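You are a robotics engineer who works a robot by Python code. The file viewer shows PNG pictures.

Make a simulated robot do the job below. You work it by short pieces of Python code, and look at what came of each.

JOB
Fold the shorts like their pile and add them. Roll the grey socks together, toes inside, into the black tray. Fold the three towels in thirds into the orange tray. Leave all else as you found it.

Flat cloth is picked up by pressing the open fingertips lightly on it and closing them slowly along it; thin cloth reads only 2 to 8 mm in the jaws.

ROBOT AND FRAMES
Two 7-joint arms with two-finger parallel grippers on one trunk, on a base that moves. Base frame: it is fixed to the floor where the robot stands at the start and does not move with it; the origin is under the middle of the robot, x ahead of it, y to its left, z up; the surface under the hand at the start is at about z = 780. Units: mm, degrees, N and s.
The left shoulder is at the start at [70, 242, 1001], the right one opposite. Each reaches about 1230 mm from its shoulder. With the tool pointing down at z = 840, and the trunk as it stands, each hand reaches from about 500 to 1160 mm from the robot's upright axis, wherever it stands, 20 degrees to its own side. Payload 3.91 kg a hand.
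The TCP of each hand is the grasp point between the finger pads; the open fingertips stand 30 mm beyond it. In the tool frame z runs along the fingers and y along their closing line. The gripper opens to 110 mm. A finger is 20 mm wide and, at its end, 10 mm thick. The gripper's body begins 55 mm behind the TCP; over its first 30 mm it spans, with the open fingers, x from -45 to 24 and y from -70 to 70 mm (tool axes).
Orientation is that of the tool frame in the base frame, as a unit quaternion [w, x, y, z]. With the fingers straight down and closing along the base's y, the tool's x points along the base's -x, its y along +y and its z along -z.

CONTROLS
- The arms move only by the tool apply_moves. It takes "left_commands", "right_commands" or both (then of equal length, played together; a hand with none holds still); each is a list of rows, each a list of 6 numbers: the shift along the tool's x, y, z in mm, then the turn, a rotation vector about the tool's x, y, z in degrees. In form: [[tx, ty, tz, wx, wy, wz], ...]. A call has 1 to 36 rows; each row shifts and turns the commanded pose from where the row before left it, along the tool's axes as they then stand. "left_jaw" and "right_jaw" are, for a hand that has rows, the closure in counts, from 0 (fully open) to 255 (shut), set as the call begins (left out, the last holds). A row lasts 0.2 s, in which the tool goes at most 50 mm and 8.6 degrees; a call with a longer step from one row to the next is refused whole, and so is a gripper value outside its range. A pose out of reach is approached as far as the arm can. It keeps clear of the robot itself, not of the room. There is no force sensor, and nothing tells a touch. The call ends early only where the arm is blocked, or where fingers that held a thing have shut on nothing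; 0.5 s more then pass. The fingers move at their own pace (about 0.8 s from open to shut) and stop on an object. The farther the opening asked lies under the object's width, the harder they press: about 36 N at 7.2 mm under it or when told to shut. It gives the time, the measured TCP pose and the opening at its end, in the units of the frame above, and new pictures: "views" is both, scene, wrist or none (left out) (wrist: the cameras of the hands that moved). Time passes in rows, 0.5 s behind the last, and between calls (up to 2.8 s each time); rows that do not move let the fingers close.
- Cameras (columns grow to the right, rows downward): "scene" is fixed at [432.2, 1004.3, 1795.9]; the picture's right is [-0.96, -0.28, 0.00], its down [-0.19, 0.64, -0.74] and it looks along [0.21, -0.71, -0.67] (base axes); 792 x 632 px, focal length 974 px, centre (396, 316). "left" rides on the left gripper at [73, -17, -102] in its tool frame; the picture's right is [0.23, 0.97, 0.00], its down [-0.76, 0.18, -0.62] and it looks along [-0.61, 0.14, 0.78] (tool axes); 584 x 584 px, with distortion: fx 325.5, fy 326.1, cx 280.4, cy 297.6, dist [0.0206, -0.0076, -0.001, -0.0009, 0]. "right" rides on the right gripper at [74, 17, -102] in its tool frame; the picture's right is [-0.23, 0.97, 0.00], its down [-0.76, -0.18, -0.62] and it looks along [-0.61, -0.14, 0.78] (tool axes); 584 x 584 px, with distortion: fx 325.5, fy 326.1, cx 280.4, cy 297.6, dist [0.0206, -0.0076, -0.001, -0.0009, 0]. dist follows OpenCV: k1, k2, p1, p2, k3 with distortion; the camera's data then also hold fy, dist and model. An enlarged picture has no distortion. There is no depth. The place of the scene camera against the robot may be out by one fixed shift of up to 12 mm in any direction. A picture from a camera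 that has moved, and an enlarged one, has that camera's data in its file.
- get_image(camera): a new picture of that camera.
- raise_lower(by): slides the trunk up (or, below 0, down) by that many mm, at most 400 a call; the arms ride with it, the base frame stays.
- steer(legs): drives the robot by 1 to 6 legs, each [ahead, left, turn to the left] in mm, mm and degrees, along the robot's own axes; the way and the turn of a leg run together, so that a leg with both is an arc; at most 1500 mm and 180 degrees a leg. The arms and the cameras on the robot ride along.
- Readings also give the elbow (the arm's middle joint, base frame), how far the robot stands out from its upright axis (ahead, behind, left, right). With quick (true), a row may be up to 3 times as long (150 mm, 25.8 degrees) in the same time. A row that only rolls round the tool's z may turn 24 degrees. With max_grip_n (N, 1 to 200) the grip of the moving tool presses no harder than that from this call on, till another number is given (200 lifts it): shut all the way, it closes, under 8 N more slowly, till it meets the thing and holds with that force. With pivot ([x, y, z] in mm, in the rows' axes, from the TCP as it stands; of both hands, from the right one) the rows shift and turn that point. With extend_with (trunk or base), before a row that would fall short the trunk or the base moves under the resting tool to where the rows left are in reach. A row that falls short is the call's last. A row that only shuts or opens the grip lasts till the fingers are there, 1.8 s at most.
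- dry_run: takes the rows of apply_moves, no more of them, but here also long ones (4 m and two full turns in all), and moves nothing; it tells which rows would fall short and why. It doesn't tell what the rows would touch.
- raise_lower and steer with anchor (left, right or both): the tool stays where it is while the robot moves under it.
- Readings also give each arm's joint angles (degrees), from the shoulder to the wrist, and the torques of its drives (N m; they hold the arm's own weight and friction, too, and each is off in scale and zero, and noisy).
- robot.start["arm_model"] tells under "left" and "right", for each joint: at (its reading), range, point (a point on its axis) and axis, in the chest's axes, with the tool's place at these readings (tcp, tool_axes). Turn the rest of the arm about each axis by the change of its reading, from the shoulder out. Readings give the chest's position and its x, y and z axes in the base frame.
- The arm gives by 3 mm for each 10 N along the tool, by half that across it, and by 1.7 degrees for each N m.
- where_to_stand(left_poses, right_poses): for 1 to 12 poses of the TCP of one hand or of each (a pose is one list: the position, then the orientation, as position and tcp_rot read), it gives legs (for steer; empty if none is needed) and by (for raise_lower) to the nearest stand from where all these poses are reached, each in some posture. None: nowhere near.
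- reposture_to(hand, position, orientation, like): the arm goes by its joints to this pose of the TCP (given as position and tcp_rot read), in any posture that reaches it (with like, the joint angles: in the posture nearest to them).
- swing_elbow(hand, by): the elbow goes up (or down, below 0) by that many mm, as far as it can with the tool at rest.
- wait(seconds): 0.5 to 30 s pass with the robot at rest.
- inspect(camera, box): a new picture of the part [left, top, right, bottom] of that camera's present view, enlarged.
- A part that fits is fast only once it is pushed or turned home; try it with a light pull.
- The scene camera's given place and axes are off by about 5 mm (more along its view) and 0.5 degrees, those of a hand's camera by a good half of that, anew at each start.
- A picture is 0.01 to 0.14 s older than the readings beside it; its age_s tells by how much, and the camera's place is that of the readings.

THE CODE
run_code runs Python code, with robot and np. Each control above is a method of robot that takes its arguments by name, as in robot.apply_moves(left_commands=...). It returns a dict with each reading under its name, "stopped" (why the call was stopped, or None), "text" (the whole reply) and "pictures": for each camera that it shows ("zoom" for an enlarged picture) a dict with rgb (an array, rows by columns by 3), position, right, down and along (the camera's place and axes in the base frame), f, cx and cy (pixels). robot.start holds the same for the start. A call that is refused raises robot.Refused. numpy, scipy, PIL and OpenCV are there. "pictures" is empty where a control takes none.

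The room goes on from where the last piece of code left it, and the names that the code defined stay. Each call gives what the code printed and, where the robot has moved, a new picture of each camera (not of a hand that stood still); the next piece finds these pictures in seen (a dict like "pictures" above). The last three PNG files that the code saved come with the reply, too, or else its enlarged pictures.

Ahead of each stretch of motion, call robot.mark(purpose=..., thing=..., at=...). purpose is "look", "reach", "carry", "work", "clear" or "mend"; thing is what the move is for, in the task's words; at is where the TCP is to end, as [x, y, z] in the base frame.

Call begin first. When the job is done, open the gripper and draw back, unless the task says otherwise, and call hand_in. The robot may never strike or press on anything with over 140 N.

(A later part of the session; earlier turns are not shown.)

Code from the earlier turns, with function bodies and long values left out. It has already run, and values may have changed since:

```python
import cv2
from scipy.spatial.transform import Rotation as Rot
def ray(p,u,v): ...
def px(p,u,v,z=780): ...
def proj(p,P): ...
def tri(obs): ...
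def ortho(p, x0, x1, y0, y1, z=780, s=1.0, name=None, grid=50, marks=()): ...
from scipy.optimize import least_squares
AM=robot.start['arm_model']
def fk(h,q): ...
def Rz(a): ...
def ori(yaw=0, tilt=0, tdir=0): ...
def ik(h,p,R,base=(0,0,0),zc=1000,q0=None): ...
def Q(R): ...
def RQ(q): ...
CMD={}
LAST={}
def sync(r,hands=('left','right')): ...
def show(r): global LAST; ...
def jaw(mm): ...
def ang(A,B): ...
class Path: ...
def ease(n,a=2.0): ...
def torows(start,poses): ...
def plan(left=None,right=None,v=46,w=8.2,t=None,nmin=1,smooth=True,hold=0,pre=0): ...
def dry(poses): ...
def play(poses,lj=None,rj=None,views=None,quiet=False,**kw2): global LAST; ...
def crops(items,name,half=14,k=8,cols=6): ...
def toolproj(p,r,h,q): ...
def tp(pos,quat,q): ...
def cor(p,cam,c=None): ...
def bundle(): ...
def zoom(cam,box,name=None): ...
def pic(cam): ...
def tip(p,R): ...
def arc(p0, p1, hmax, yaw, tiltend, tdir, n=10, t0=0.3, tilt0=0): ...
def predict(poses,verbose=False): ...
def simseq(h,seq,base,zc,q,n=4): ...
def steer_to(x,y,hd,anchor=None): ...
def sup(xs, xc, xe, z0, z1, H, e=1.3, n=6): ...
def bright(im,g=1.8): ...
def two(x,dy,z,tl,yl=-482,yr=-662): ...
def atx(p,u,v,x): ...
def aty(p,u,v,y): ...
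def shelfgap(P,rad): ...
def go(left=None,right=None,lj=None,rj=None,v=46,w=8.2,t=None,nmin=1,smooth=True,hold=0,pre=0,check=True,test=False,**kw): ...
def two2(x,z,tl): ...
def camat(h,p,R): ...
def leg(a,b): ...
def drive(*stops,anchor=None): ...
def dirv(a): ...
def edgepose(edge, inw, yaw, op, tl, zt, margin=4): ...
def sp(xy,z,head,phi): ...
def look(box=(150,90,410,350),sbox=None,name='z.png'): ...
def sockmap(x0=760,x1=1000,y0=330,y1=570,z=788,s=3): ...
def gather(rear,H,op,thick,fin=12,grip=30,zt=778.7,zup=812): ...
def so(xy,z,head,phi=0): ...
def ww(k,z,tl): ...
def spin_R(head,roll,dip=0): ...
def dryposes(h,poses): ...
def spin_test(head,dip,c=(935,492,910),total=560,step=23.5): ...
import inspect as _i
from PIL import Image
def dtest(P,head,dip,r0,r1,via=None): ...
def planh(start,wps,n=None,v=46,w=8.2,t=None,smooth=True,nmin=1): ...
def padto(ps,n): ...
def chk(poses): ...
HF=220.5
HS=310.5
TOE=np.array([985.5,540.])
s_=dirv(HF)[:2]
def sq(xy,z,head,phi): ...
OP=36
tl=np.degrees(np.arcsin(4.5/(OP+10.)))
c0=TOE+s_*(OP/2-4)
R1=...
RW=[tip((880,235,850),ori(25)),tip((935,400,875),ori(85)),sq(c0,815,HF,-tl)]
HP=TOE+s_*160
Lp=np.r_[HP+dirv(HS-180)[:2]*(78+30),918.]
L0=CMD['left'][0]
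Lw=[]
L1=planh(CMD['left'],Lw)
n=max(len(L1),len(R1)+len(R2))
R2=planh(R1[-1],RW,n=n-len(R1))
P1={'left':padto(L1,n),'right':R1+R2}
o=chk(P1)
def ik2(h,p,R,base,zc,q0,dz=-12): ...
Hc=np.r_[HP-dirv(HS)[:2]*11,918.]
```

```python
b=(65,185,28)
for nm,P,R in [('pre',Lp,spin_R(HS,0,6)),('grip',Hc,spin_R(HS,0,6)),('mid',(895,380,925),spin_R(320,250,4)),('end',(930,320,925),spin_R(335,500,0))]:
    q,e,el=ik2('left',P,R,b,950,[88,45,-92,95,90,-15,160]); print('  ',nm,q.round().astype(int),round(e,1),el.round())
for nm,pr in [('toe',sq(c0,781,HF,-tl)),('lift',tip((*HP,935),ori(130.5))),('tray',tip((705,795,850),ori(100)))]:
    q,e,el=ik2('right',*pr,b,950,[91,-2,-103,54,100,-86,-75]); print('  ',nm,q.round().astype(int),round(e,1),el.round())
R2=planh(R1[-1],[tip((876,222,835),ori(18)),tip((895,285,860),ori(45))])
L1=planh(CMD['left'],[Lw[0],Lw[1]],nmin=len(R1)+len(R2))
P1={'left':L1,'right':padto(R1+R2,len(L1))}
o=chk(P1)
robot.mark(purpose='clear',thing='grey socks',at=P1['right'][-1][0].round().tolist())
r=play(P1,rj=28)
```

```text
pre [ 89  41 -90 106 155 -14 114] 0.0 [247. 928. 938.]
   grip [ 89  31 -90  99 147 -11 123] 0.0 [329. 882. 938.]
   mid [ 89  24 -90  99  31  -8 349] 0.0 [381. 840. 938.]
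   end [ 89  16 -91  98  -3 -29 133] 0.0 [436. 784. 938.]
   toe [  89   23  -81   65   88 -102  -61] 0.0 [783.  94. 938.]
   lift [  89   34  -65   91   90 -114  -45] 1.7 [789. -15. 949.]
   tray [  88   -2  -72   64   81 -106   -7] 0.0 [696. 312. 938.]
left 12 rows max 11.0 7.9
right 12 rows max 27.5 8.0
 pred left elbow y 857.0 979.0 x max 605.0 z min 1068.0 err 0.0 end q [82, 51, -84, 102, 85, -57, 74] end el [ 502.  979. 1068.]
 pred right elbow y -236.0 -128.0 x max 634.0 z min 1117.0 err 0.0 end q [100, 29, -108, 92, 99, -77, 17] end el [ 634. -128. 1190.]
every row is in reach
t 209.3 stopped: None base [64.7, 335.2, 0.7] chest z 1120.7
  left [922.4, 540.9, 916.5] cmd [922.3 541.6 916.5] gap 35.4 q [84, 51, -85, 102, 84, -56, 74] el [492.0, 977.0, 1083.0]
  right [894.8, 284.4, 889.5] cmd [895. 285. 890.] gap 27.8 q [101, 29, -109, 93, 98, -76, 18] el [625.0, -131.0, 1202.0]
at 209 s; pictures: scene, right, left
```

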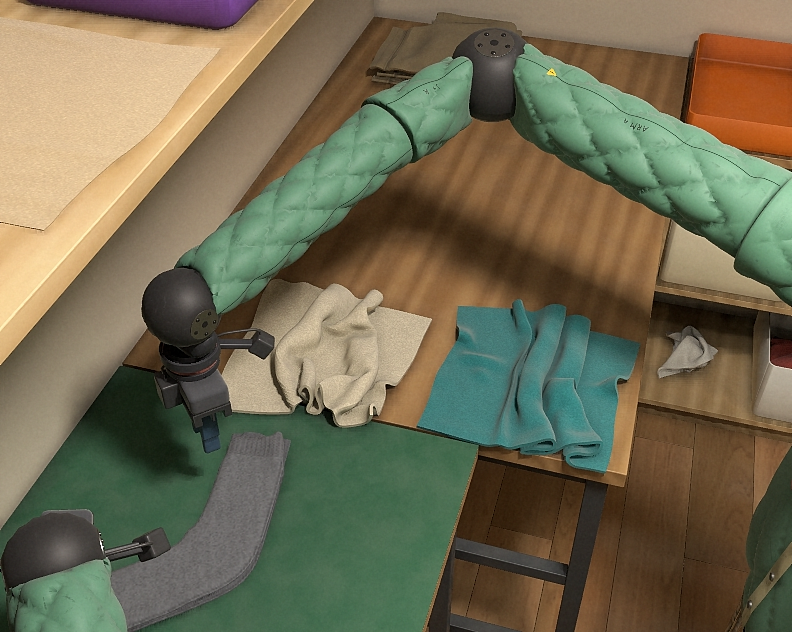

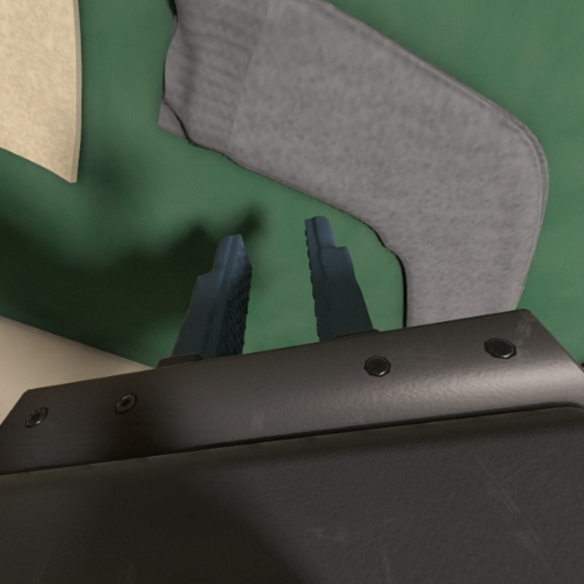

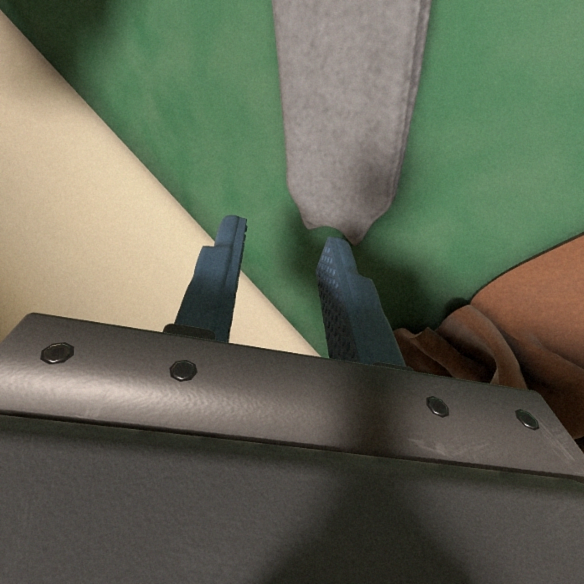

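```python
robot.mark(purpose='reach',thing='grey socks',at=[977,533,845])
r=steer_to(65,185,28,anchor='both')
r=robot.raise_lower(by=float(955-LAST['chest position'][2]),anchor='both'); sync(r); show(r)
```

```text
t 214.1 stopped: None base [62.8, 182.0, 28.6] chest z 1121.8
  left [920.5, 546.8, 916.5] cmd [920.5 546.8 916.5] gap 35.4 q [83, 22, -84, 79, 96, -60, 48] el [379.0, 822.0, 1067.0]
  right [894.5, 289.8, 889.1] cmd [894.5 289.8 889.1] gap 27.8 q [104, 52, -113, 104, 96, -76, 33] el [744.0, -183.0, 1198.0]
[960.0, 270.0, 500.0, 740.0]
t 217.1 stopped: None base [62.8, 182.0, 28.6] chest z 958.0
  left [920.1, 546.8, 917.1] cmd [920.1 546.8 917.1] gap 35.4 q [92, 21, -79, 77, 101, -69, 50] el [387.0, 817.0, 985.0]
  right [894.6, 289.8, 889.6] cmd [894.6 289.8 889.6] gap 27.8 q [114, 52, -108, 102, 104, -88, 31] el [728.0, -190.0, 1094.0]
at 217 s; pictures: scene, right, left
```

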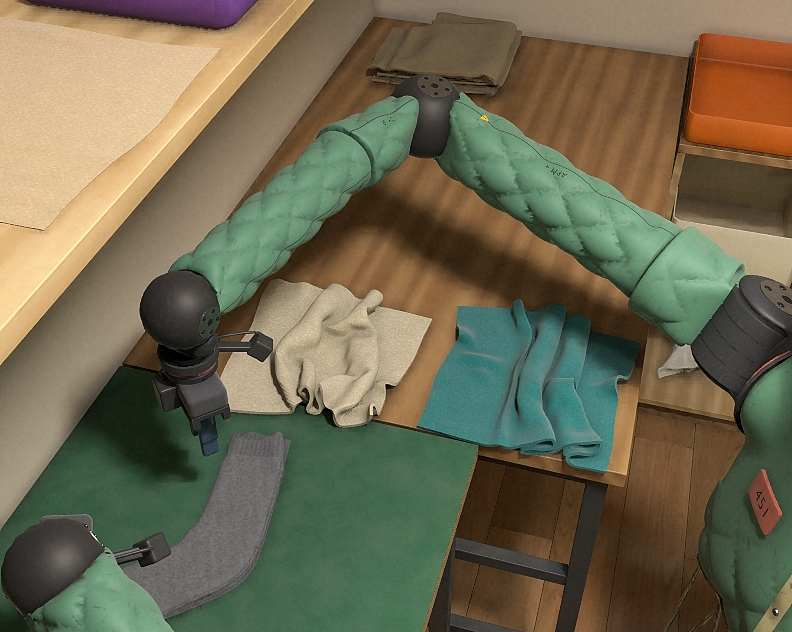

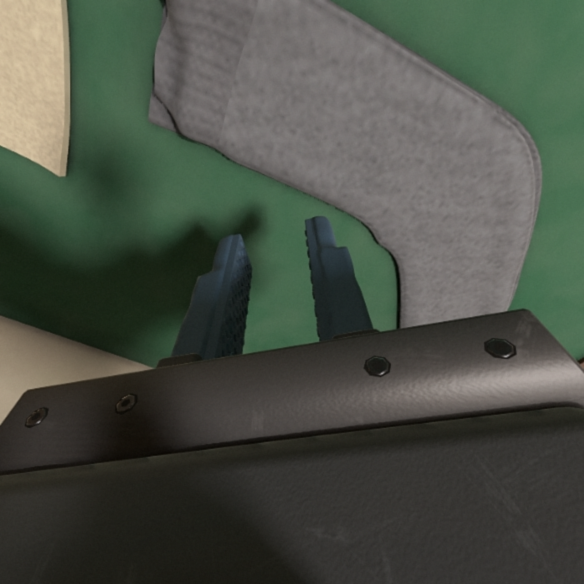

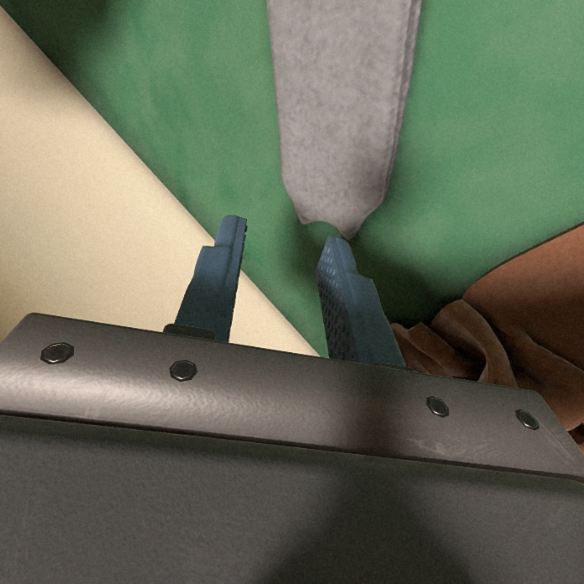

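```python
A=ortho(pic('left'),880,1060,440,620,z=784,s=4,grid=25); Image.fromarray(A).save('o1.png')
ortho(pic('right'),760,960,180,480,z=784,s=3,grid=25,name='o2.png')
L0=CMD['left'][0]; Lw=[]
for u in (.6,.8,1):
    w_=(u-.4)/.6; p=L0+(Lp-L0)*w_; p[2]+=15*np.sin(np.pi*w_)
    Lw.append((p,spin_R(312+(HS-312)*u,180*(1-u),90*(1-u)+6*u)))
P1=plan(left=Lw,right=[tip((950,410,870),ori(88)),sq(c0,815,HF,-tl)])
o=chk(P1); print(o['left'][::3].round().astype(int))
```

```text
left 17 rows max 9.4 7.9
right 17 rows max 19.8 5.7
 pred left elbow y 819.0 911.0 x max 395.0 z min 843.0 err 0.0 end q [74, 39, -71, 105, 121, -23, 140] end el [247. 911. 843.]
 pred right elbow y -181.0 94.0 x max 777.0 z min 1040.0 err 0.0 end q [101, 23, -101, 64, 105, -93, -62] end el [ 775.   94. 1040.]
every row is in reach
[[395 819 973   0  91  21 -79  77 102 -69  52]
 [366 845 954   0  89  25 -77  83 105 -62  71]
 [334 871 930   0  86  29 -75  89 107 -53  92]
 [303 890 905   0  83  33 -74  95 109 -43 111]
 [275 903 876   0  79  36 -72 100 115 -33 127]
 [250 911 846   0  75  38 -71 104 121 -24 139]]
at 217 s; pictures: scene, o1.png, o2.png
```

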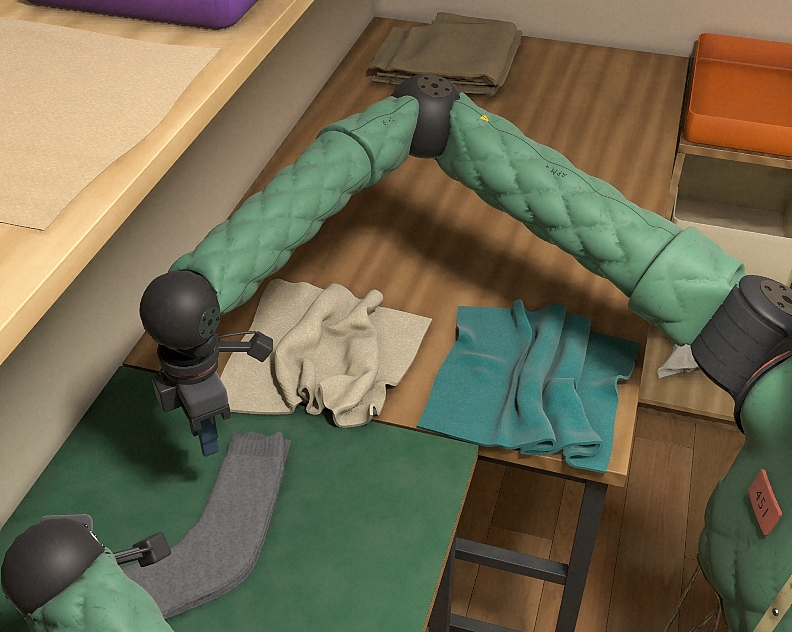

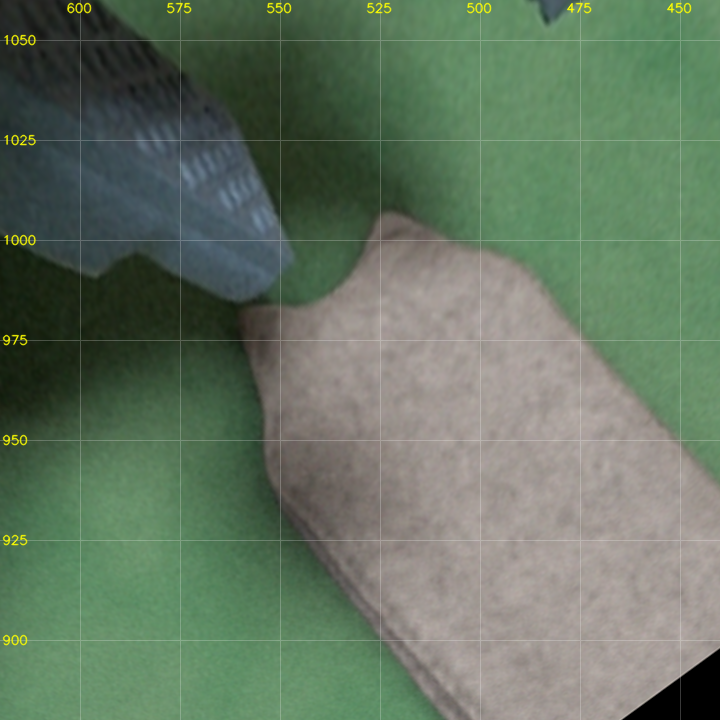

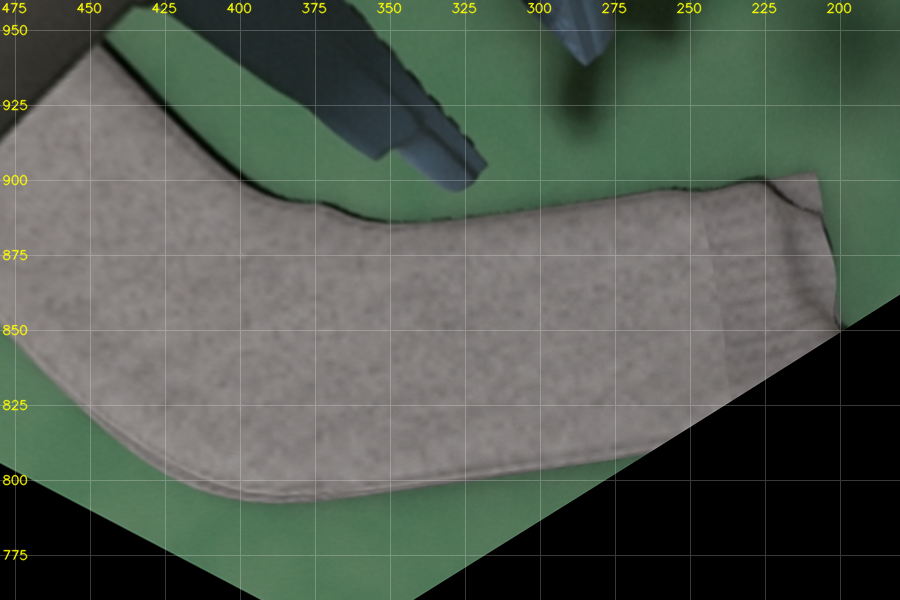

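```python
TOE=np.array([986.5,538.]); c0=TOE+s_*(OP/2-4)
P1=plan(left=Lw,right=[tip((950,410,870),ori(88)),sq(c0,812,HF,-tl)])
robot.mark(purpose='reach',thing='grey socks',at=P1['right'][-1][0].round().tolist())
r=play(P1,lj=50,rj=OP)
ortho(pic('right'),900,1060,460,620,z=784,s=4,grid=25,name='o1.png',marks=[TOE,c0,c0+s_*18,c0-s_*18]);
```

```text
t 221.5 stopped: None base [62.8, 182.1, 28.6] chest z 954.9
  left [794.1, 519.1, 916.9] cmd [793.7 518.2 918. ] gap 50.4 q [75, 39, -71, 105, 120, -22, 140] el [240.0, 909.0, 850.0]
  right [977.7, 531.6, 842.2] cmd [978.1 530.8 841.9] gap 35.9 q [101, 23, -101, 65, 105, -93, -62] el [768.0, 84.0, 1050.0]
at 222 s; pictures: scene, right, left, o1.png
```

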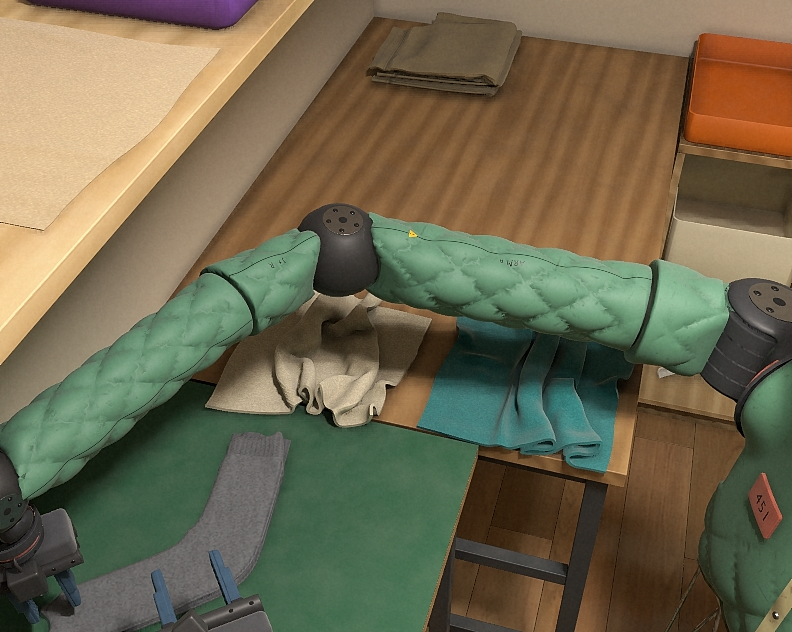

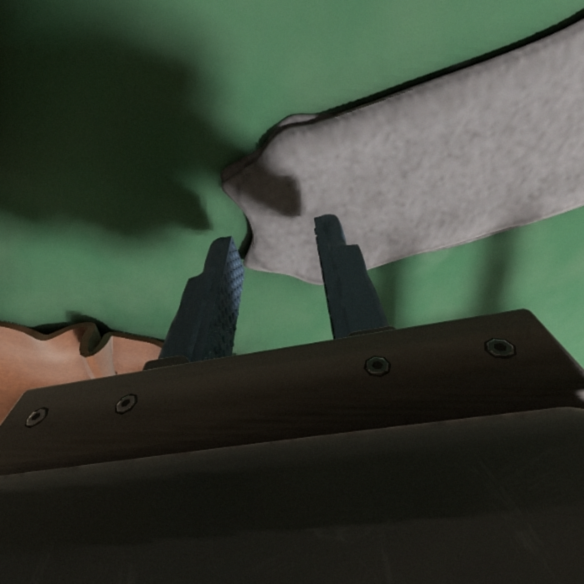

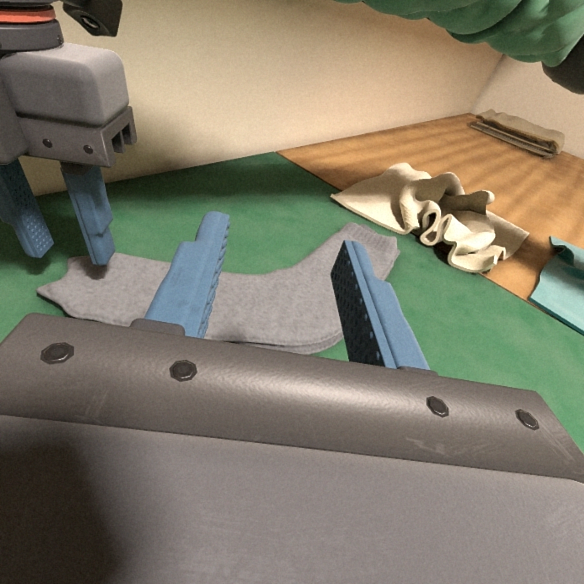

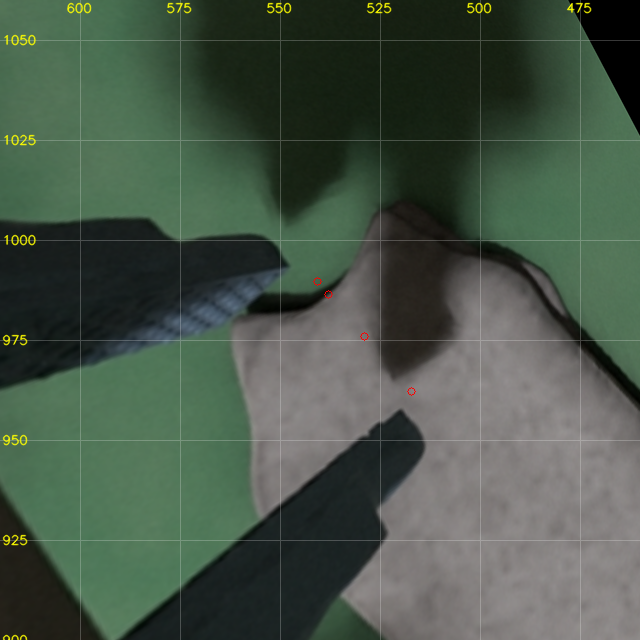

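```python
c1=c0-s_*2.5
robot.mark(purpose='reach',thing='grey socks',at=sq(c1,781,HF,-tl)[0].round().tolist())
r=go(right=[sq(c1,781,HF,-tl)],v=14,quiet=True); print('press',round(r['right_position'][2]-CMD['right'][0][2],1))
c2=c1+s_*(OP-10)/2*.85
r=go(right=[sq(c2,781.2,HF,-9)],rj=0,nmin=2,hold=3,check=False,max_grip_n=30)
look((150,120,410,380))
```

```text
pred right elbow y 92.0 94.0 x max 777.0 z min 1022.0 err 0.0 end q [99, 23, -102, 64, 104, -92, -62] end el [ 777.   94. 1022.]
press 1.7
t 224.0 stopped: None base [62.7, 182.0, 28.6] chest z 955.3
  left [793.9, 518.9, 917.0] cmd [793.7 518.2 918. ] gap 50.4 q [74, 39, -71, 105, 120, -22, 140] el [240.0, 908.0, 849.0]
  right [971.3, 527.1, 812.8] cmd [972.9 526.4 810.8] gap 4.4 q [100, 23, -102, 64, 105, -94, -62] el [770.0, 90.0, 1035.0]
at 224 s; pictures: scene, right, z.png
```

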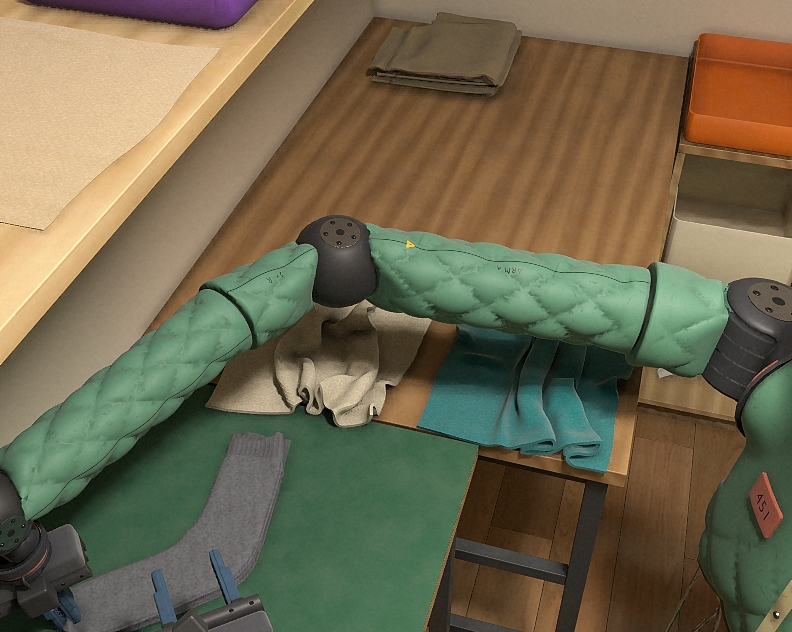

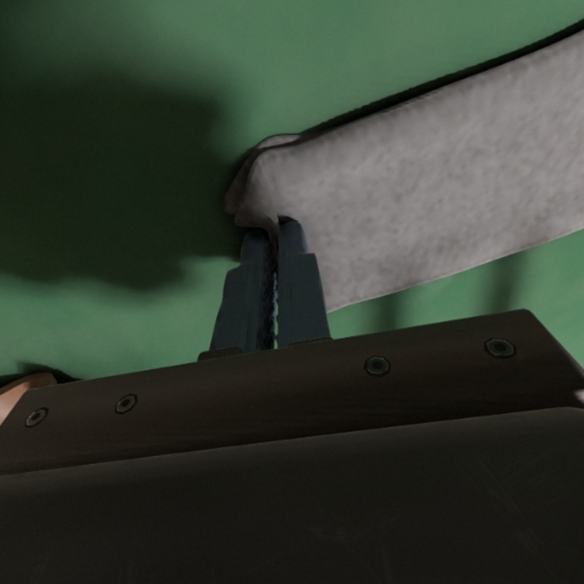

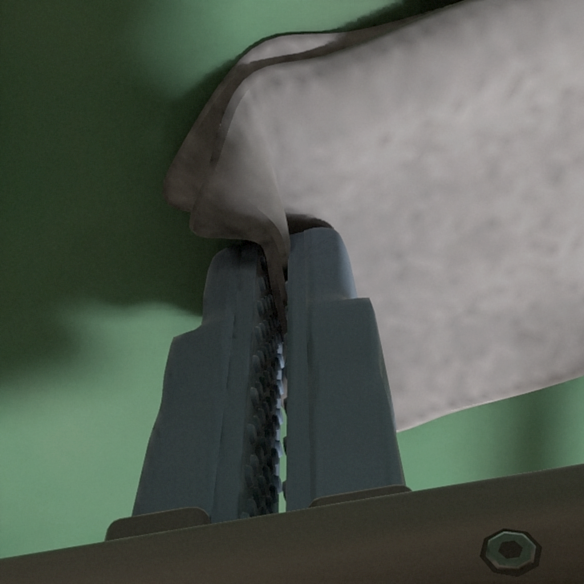

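```python
T0=np.array([967.7,523.8]); HP=T0+s_*142
robot.mark(purpose='work',thing='grey socks',at=[round(HP[0]),round(HP[1]),965])
r=go(right=[sq(T0+s_*8,800,HF,-5),sq(T0+s_*45,838,HF,0)],v=20)
pl=pic('left'); Image.fromarray(pl['rgb']).save('l.png'); look((150,120,410,380))
```

```text
pred right elbow y 19.0 91.0 x max 778.0 z min 1025.0 err 0.0 end q [104, 30, -101, 79, 103, -89, -55] end el [ 777.   19. 1058.]
t 225.6 stopped: None base [62.8, 182.0, 28.6] chest z 955.1
  left [794.3, 518.9, 916.9] cmd [793.7 518.2 918. ] gap 50.4 q [75, 39, -71, 105, 120, -22, 140] el [240.0, 909.0, 849.0]
  right [932.8, 495.8, 868.1] cmd [933.5 494.6 868. ] gap 3.9 q [104, 31, -101, 80, 102, -89, -54] el [770.0, 14.0, 1069.0]
at 226 s; pictures: scene, right, l.png, z.png
```

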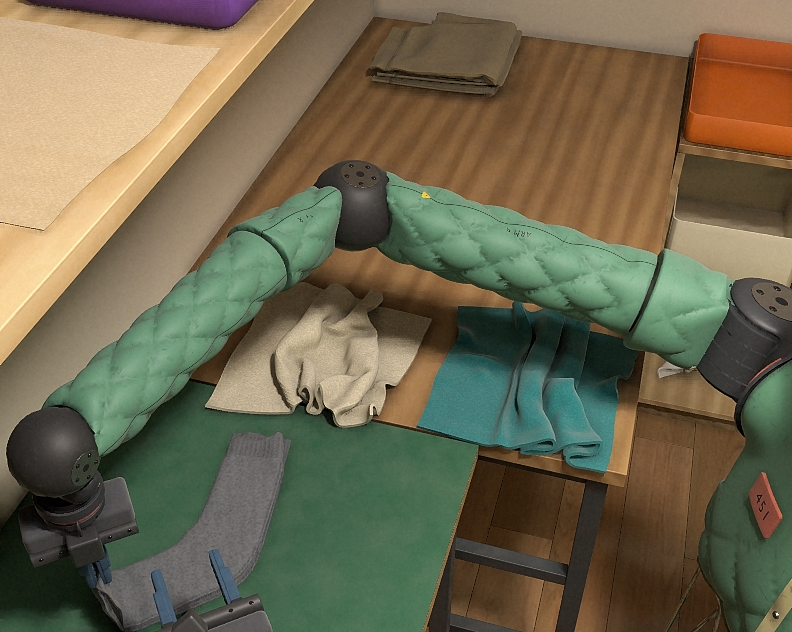

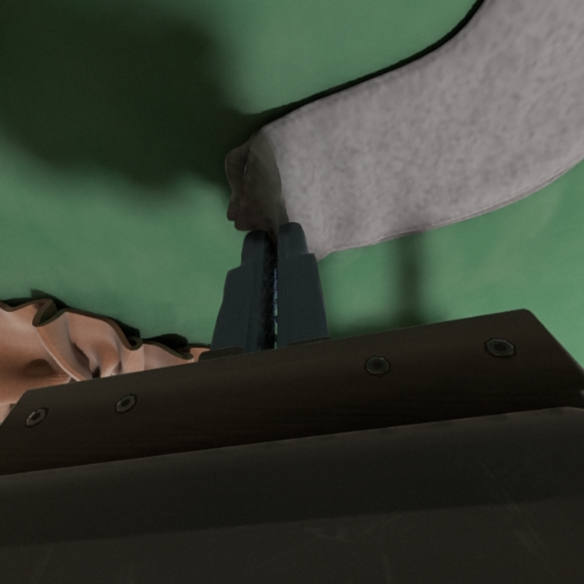

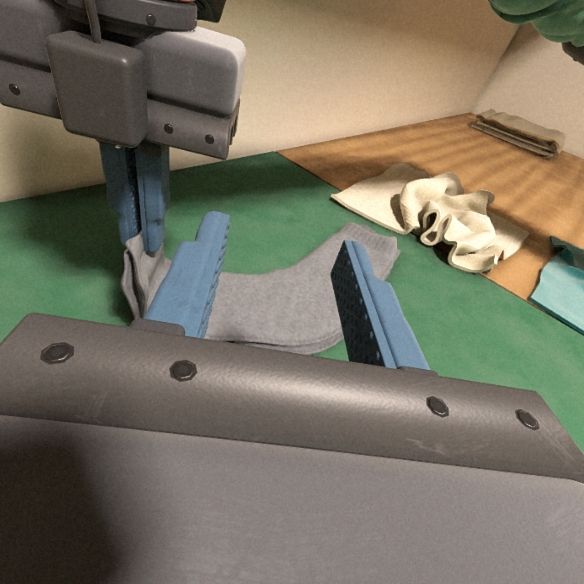

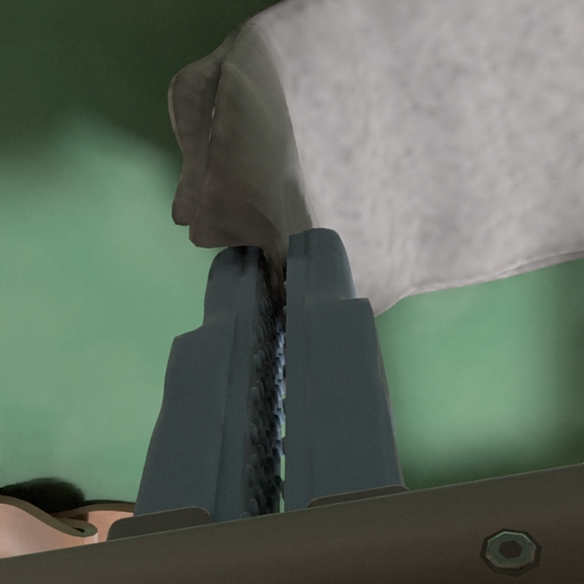

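```python
r=go(right=[sq(HP,935,HF,0)],v=24)
pl=pic('left'); Image.fromarray(pl['rgb']).save('l.png')
a=zoom('left',[160,110,440,390]); b=zoom('right',[150,100,430,380]); Image.fromarray(np.hstack([bright(a['rgb'],1.1),bright(b['rgb'],1.4)])).save('z.png')
```

```text
pred right elbow y -57.0 15.0 x max 777.0 z min 1060.0 err 0.0 end q [111, 38, -98, 92, 107, -95, -48] end el [ 761.  -57. 1105.]
t 227.4 stopped: None base [62.8, 182.0, 28.6] chest z 954.7
  left [794.2, 518.5, 917.0] cmd [793.7 518.2 918. ] gap 50.4 q [74, 39, -71, 105, 120, -23, 140] el [240.0, 909.0, 849.0]
  right [858.7, 432.0, 965.0] cmd [859.7 431.6 965. ] gap 3.9 q [111, 38, -98, 93, 106, -94, -47] el [755.0, -62.0, 1114.0]
at 228 s; pictures: scene, right, l.png, z.png
```

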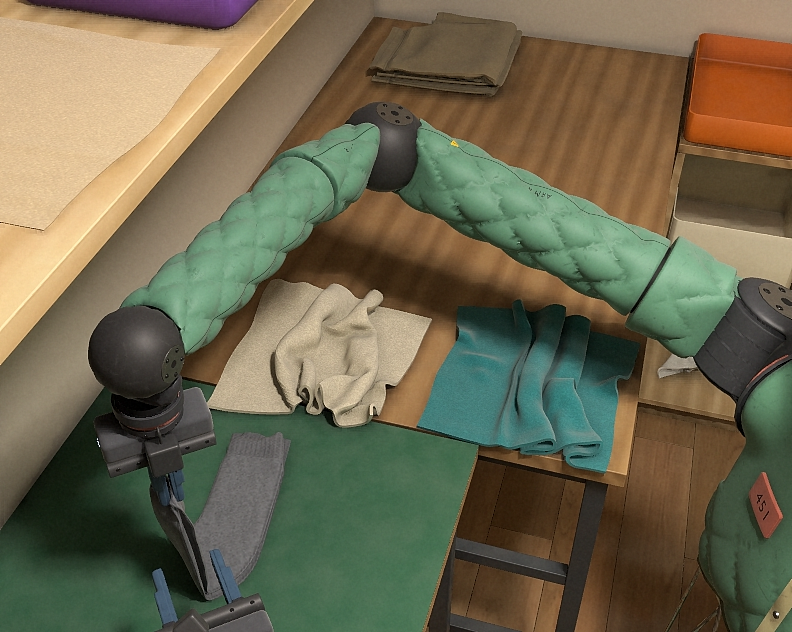

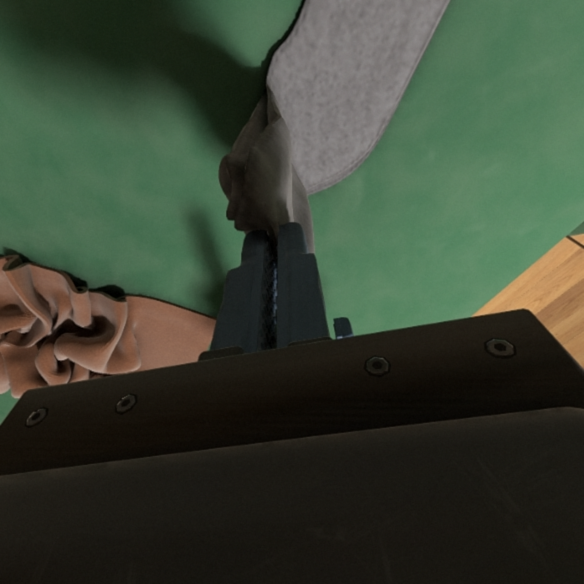

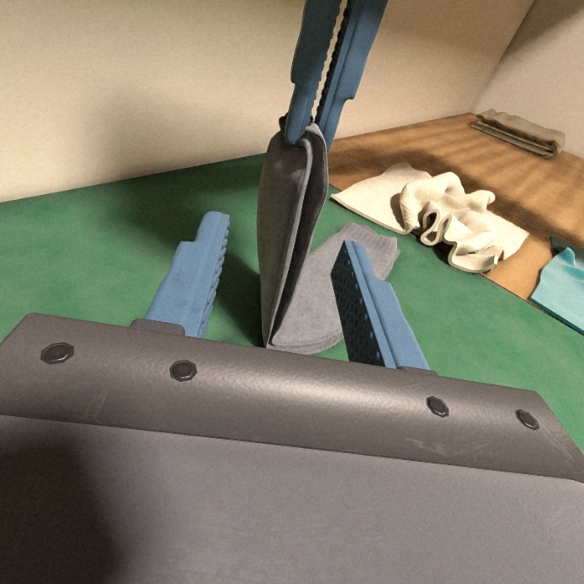

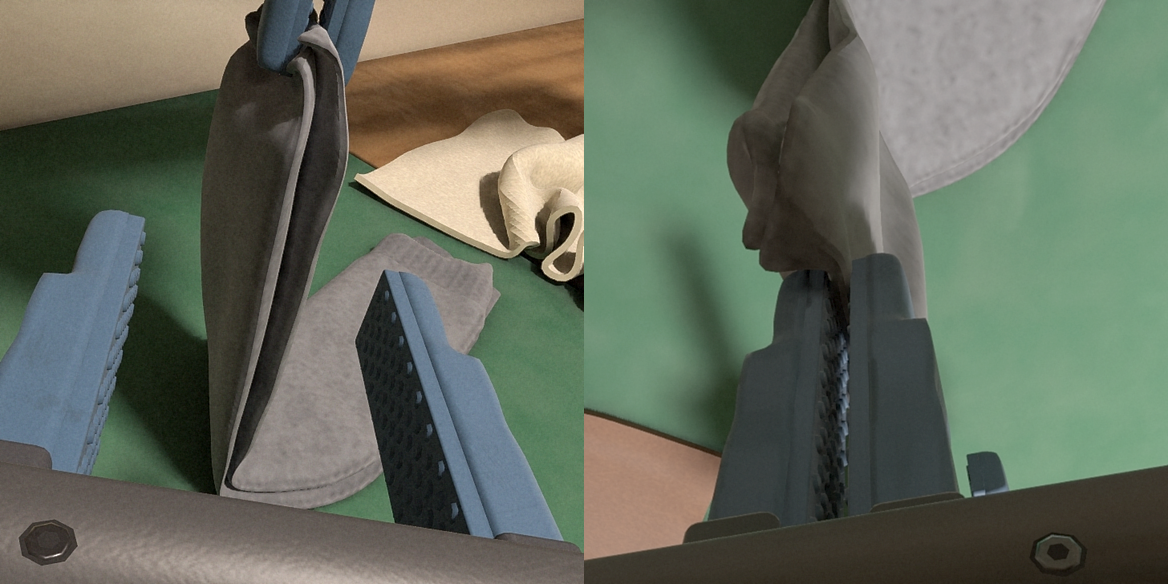

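```python
Hc=np.r_[np.array([858.7,432.0])-dirv(HS)[:2]*8-s_*1.5,918.]
robot.mark(purpose='reach',thing='grey socks',at=Hc.round().tolist())
P1=plan(left=[(Hc,spin_R(HS,0,5))],v=22)
o=chk(P1)
r=play(P1)
a=zoom('left',[160,90,440,370]); b=zoom('right',[150,100,430,380]); Image.fromarray(np.hstack([bright(a['rgb'],1.1),bright(b['rgb'],1.4)])).save('z.png')
```

```text
left 7 rows max 20.0 0.2
 pred left elbow y 867.0 909.0 x max 327.0 z min 841.0 err 0.0 end q [78, 29, -76, 99, 117, -18, 145] end el [327. 867. 858.]
every row is in reach
t 230.4 stopped: None base [62.8, 182.0, 28.6] chest z 954.8
  left [854.4, 440.0, 917.2] cmd [854.6 439.1 918. ] gap 50.4 q [79, 30, -77, 100, 118, -17, 144] el [319.0, 866.0, 868.0]
  right [859.3, 431.6, 964.9] cmd [859.7 431.6 965. ] gap 3.9 q [111, 38, -98, 93, 106, -94, -47] el [754.0, -63.0, 1115.0]
at 230 s; pictures: scene, left, z.png
```

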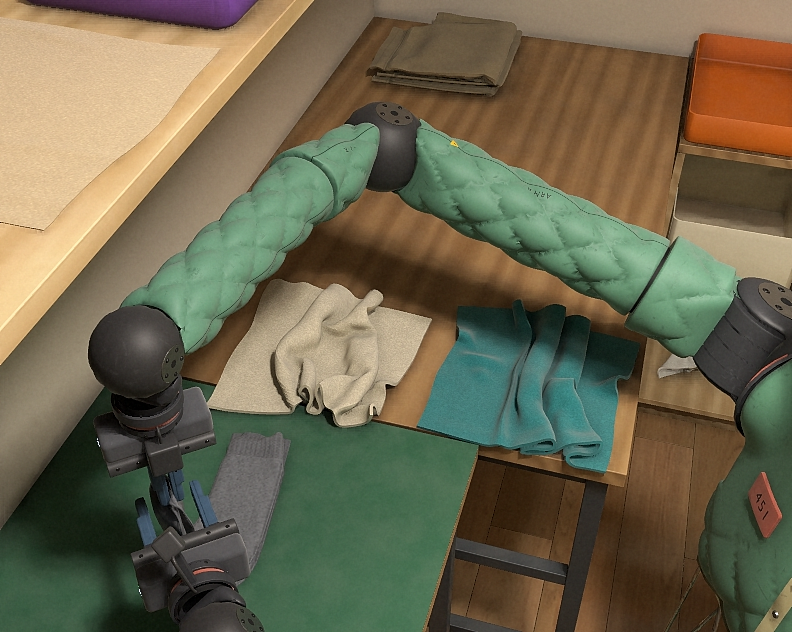

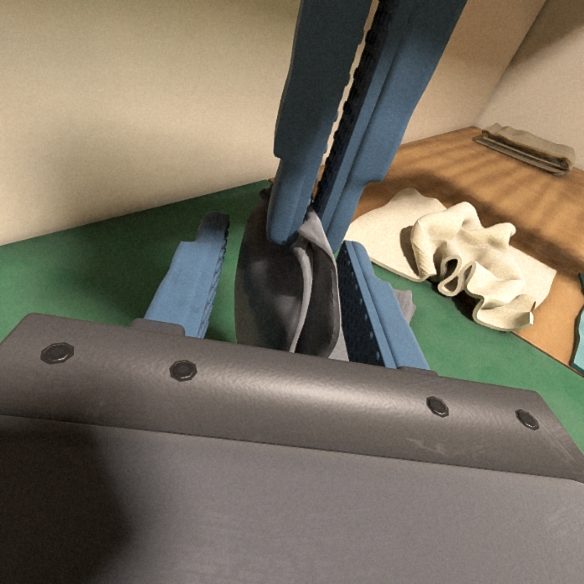

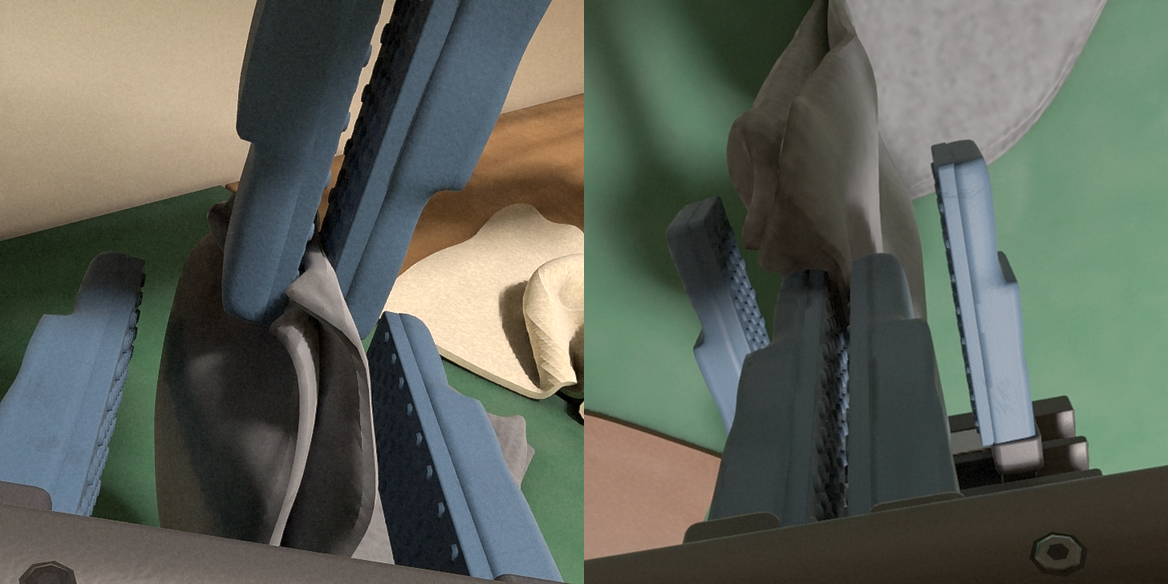

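```python
r=go(left=[CMD['left']],lj=0,nmin=5,check=False,max_grip_n=30)
if r['left_finger_gap']>1.5:
    robot.mark(purpose='clear',thing='grey socks',at=[880,230,915])
    P1=plan(right=[sq(HP,960,HF,0),tip((866,385,975),ori(136)),tip((885,225,885),ori(160))],pre=2,v=36)
    o=chk(P1); r=play(P1,rj=60)
pl=pic('left'); Image.fromarray(pl['rgb']).save('l.png')
a=zoom('left',[160,110,440,390]); b=zoom('scene',[90,420,330,612]); Image.fromarray(np.hstack([bright(a['rgb'],1.1),cv2.resize(bright(b['rgb'],1.5),(732,584))])).save('z.png')
```

```text
t 236.4 stopped: None base [62.8, 182.0, 28.6] chest z 954.8
  left [853.4, 439.3, 917.5] cmd [854.6 439.1 918. ] gap 4.1 q [79, 30, -77, 100, 118, -17, 144] el [318.0, 867.0, 869.0]
  right [860.0, 431.9, 964.9] cmd [859.7 431.6 965. ] gap 4.1 q [111, 38, -98, 93, 106, -94, -47] el [754.0, -63.0, 1115.0]
right 13 rows max 33.1 3.7
 pred right elbow y -243.0 -54.0 x max 762.0 z min 1043.0 err 0.0 end q [109, 59, -98, 105, 102, -96, -85] end el [ 718. -243. 1043.]
every row is in reach
t 240.9 stopped: None base [62.8, 182.0, 28.6] chest z 954.8
  left [854.1, 439.7, 917.5] cmd [854.6 439.1 918. ] gap 4.1 q [78, 30, -76, 100, 118, -18, 144] el [318.0, 866.0, 867.0]
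  right [883.7, 226.7, 915.9] cmd [885. 225. 915.] gap 60.3 q [109, 59, -98, 106, 102, -96, -85] el [711.0, -247.0, 1054.0]
at 241 s; pictures: scene, right, left, l.png, z.png
```

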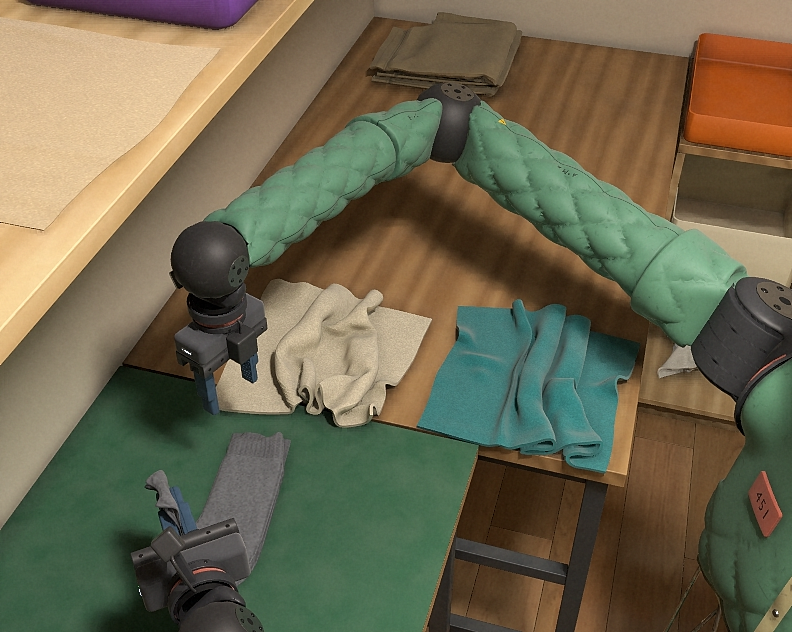

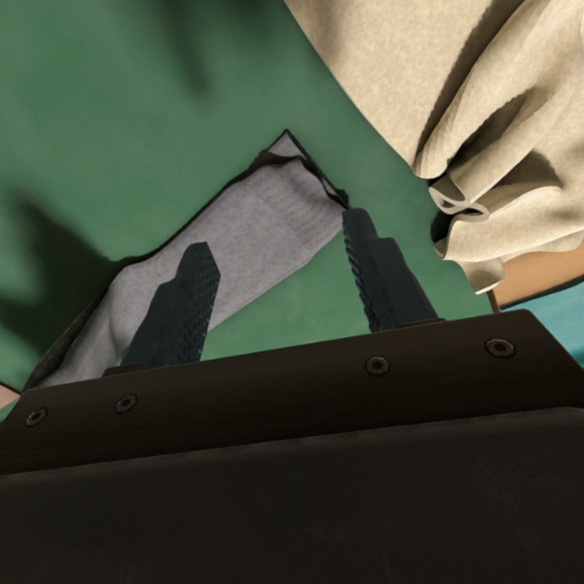

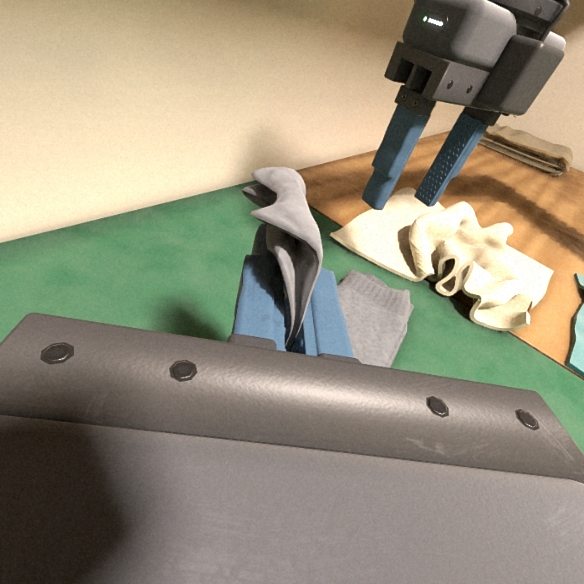

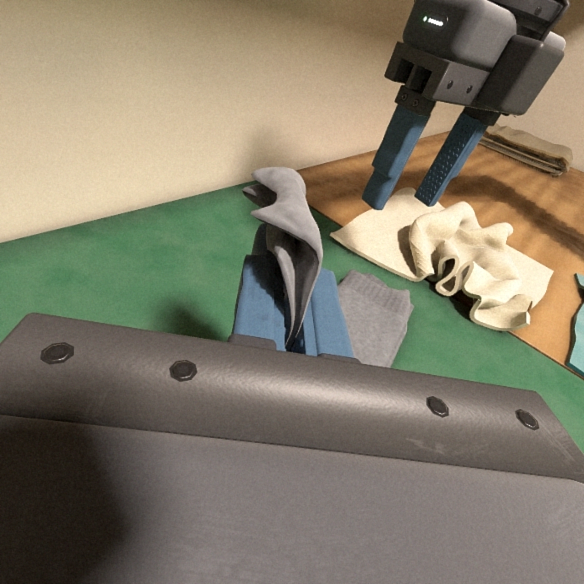

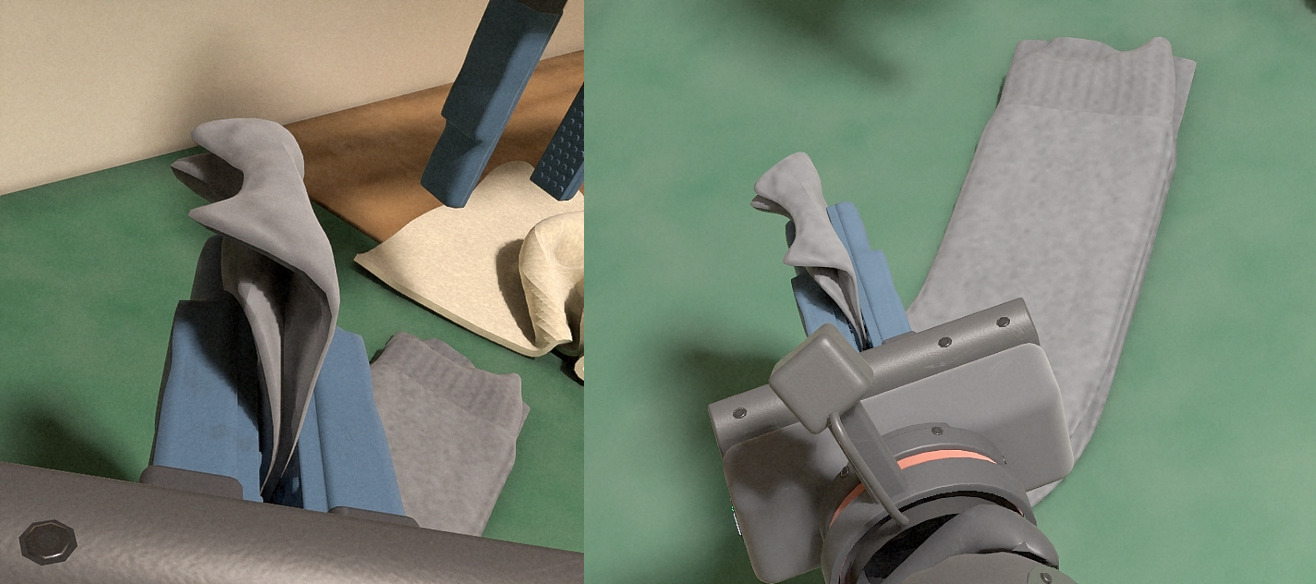

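```python
from scipy.interpolate import PchipInterpolator as PCH
def spinpath(tab):
    tab=np.array(tab,float); f=PCH(tab[:,0],tab[:,1:])
    def at(r):
        v=f(r); return (v[:3].copy(),spin_R(v[3],r,v[4]))
    return at
TAB=[(0,*CMD['left'][0],310.5,5),(130,878,408,920,313,4),(260,900,380,922,317,3),(390,915,355,924,321,1),(520,925,335,925,323,-2),(620,930,330,925,321,-4)]
SP=spinpath(TAB)
print(dryposes('left',[SP(r) for r in np.arange(17,613,17)]))
o=predict({'left':[SP(r) for r in np.arange(8,601,8)]}); print(np.c_[np.arange(8,601,8),o['left']][::4].round().astype(int))
```

```text
left hand would fall short: row 33, 34, 35, 36 (row 33: joint 3, 7 at its end (1 is at the shoulder); short by 2.0 mm and 16.0 degrees; another posture of the arm reaches the last pose; with extend_with the robot looks for a place from which the rows are in reach)
 pred left elbow y 579.0 865.0 x max 434.0 z min 791.0 err 112.7 end q [84, 17, -84, 93, -163, 8, -171] end el [418. 792. 894.]
[[   8  329  865  854    0   78   29  -76   99  115  -18  138]
 [  40  337  853  828    0   74   27  -71   99  107  -20  112]
 [  72  345  841  808    0   72   25  -68   98  101  -22   84]
 [ 104  352  831  796    0   71   24  -66   98   96  -23   55]
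 [ 136  358  823  791    0   70   23  -66   97   93  -23   26]
 [ 168  364  819  793    0   71   22  -67   97   89  -22   -3]
 [ 200  370  818  805    0   72   22  -69   97   86  -20  -31]
 [ 232  375  821  827    0   75   22  -72   96   83  -16  -57]
 [ 264  380  825  865    0   80   22  -79   96   76  -11  -78]
 [ 296  385  825  891    0   83   22  -83   96   62   -8  -93]
 [ 328  390  821  900    0   84   21  -85   96   45   -8 -108]
 [ 360  395  817  908    0   85   21  -86   96   28   -8 -122]
 [ 392  400  814  919    0   86   20  -88   96   12   -8 -137]
 [ 424  404  810  932    0   88   19  -90   96   -4   -9 -151]
 [ 456  409  805  952    0   91   19  -94   95  -20  -11 -165]
 [ 488  415  794 1005    0   97   17 -102   95  -40  -16 -171]
 [ 520  424  732 1138    0  113   11 -123   95  -54  -30 -171]
 [ 552  433  583 1256   29  128   -5 -146   92  -59  -48 -171]
 [ 584  434  585 1253  113  128   -5 -146   83  -86  -41 -171]]
at 241 s; pictures: scene
```

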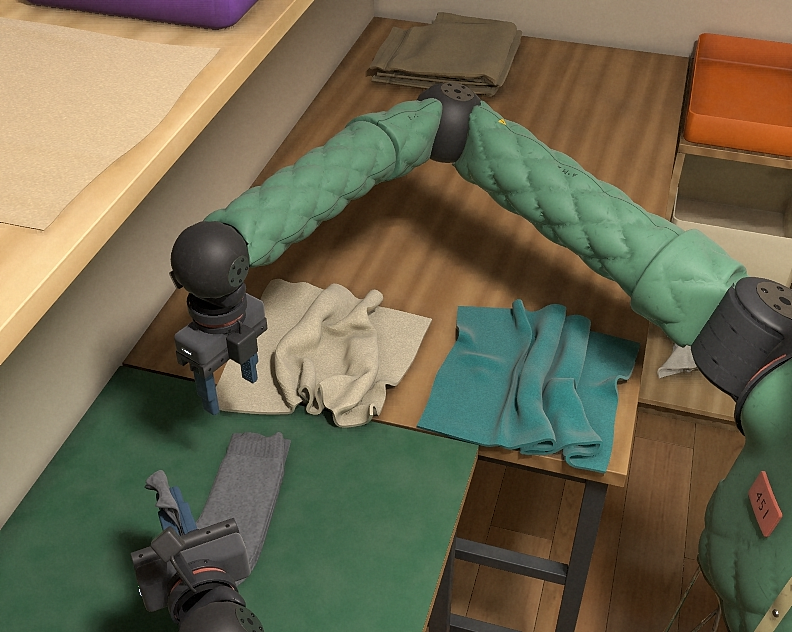

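```python
TAB=[(0,*CMD['left'][0],310.5,5),(70,862,425,919,321,4),(150,878,405,920,326,3),(260,900,380,922,327,2),(390,915,355,924,323,0),(480,925,340,925,317,-2),(550,930,332,925,312,-2),(610,932,330,925,309,0)]
SP=spinpath(TAB)
print(dryposes('left',[SP(r) for r in np.arange(17,613,17)]))
o=predict({'left':[SP(r) for r in np.arange(8,609,8)]}); print(np.c_[np.arange(8,609,8),o['left']][::4].round().astype(int))
```

```text
left hand would fall short: row 36 (row 36: joint 5, 7 at its end (1 is at the shoulder); short by 1.0 mm and 6.0 degrees; another posture of the arm reaches the last pose; with extend_with the robot looks for a place from which the rows are in reach)
 pred left elbow y 594.0 874.0 x max 443.0 z min 868.0 err 53.8 end q [92, 17, -95, 88, -163, -9, -171] end el [423. 789. 966.]
[[   8  327  870  868    0   80   30  -78  100  114  -15  141]
 [  40  329  873  903    0   84   30  -84  102   83   -8  143]
 [  72  335  864  874    0   80   29  -80  103   57  -13  135]
 [ 104  343  860  882    0   82   28  -82  103   39  -14  121]
 [ 136  352  855  904    0   84   27  -85  103   23  -14  107]
 [ 168  361  850  935    0   88   26  -90  102    8  -14   93]
 [ 200  369  842  969    0   93   24  -95  101   -6  -15   79]
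 [ 232  378  830 1008    0   97   23 -101  100  -20  -16   65]
 [ 264  386  812 1055    0  103   20 -109  100  -32  -19   51]
 [ 296  394  784 1108    0  109   17 -117   99  -42  -24   36]
 [ 328  402  743 1163    0  116   13 -126   98  -50  -30   19]
 [ 360  410  692 1210    0  122    7 -134   97  -53  -37   -1]
 [ 392  418  634 1246    0  126    1 -142   96  -55  -44  -24]
 [ 424  425  597 1259    0  128   -3 -146   95  -56  -49  -50]
 [ 456  430  596 1253    0  128   -4 -146   94  -59  -50  -79]
 [ 488  434  595 1249    0  127   -4 -146   92  -63  -50 -109]
 [ 520  437  595 1244    0  127   -4 -146   91  -66  -51 -138]
 [ 552  440  595 1240    0  126   -4 -146   90  -69  -51 -168]
 [ 584  422  791  952    0   90   17  -94   89 -142   -8 -171]]
at 241 s; pictures: scene
```

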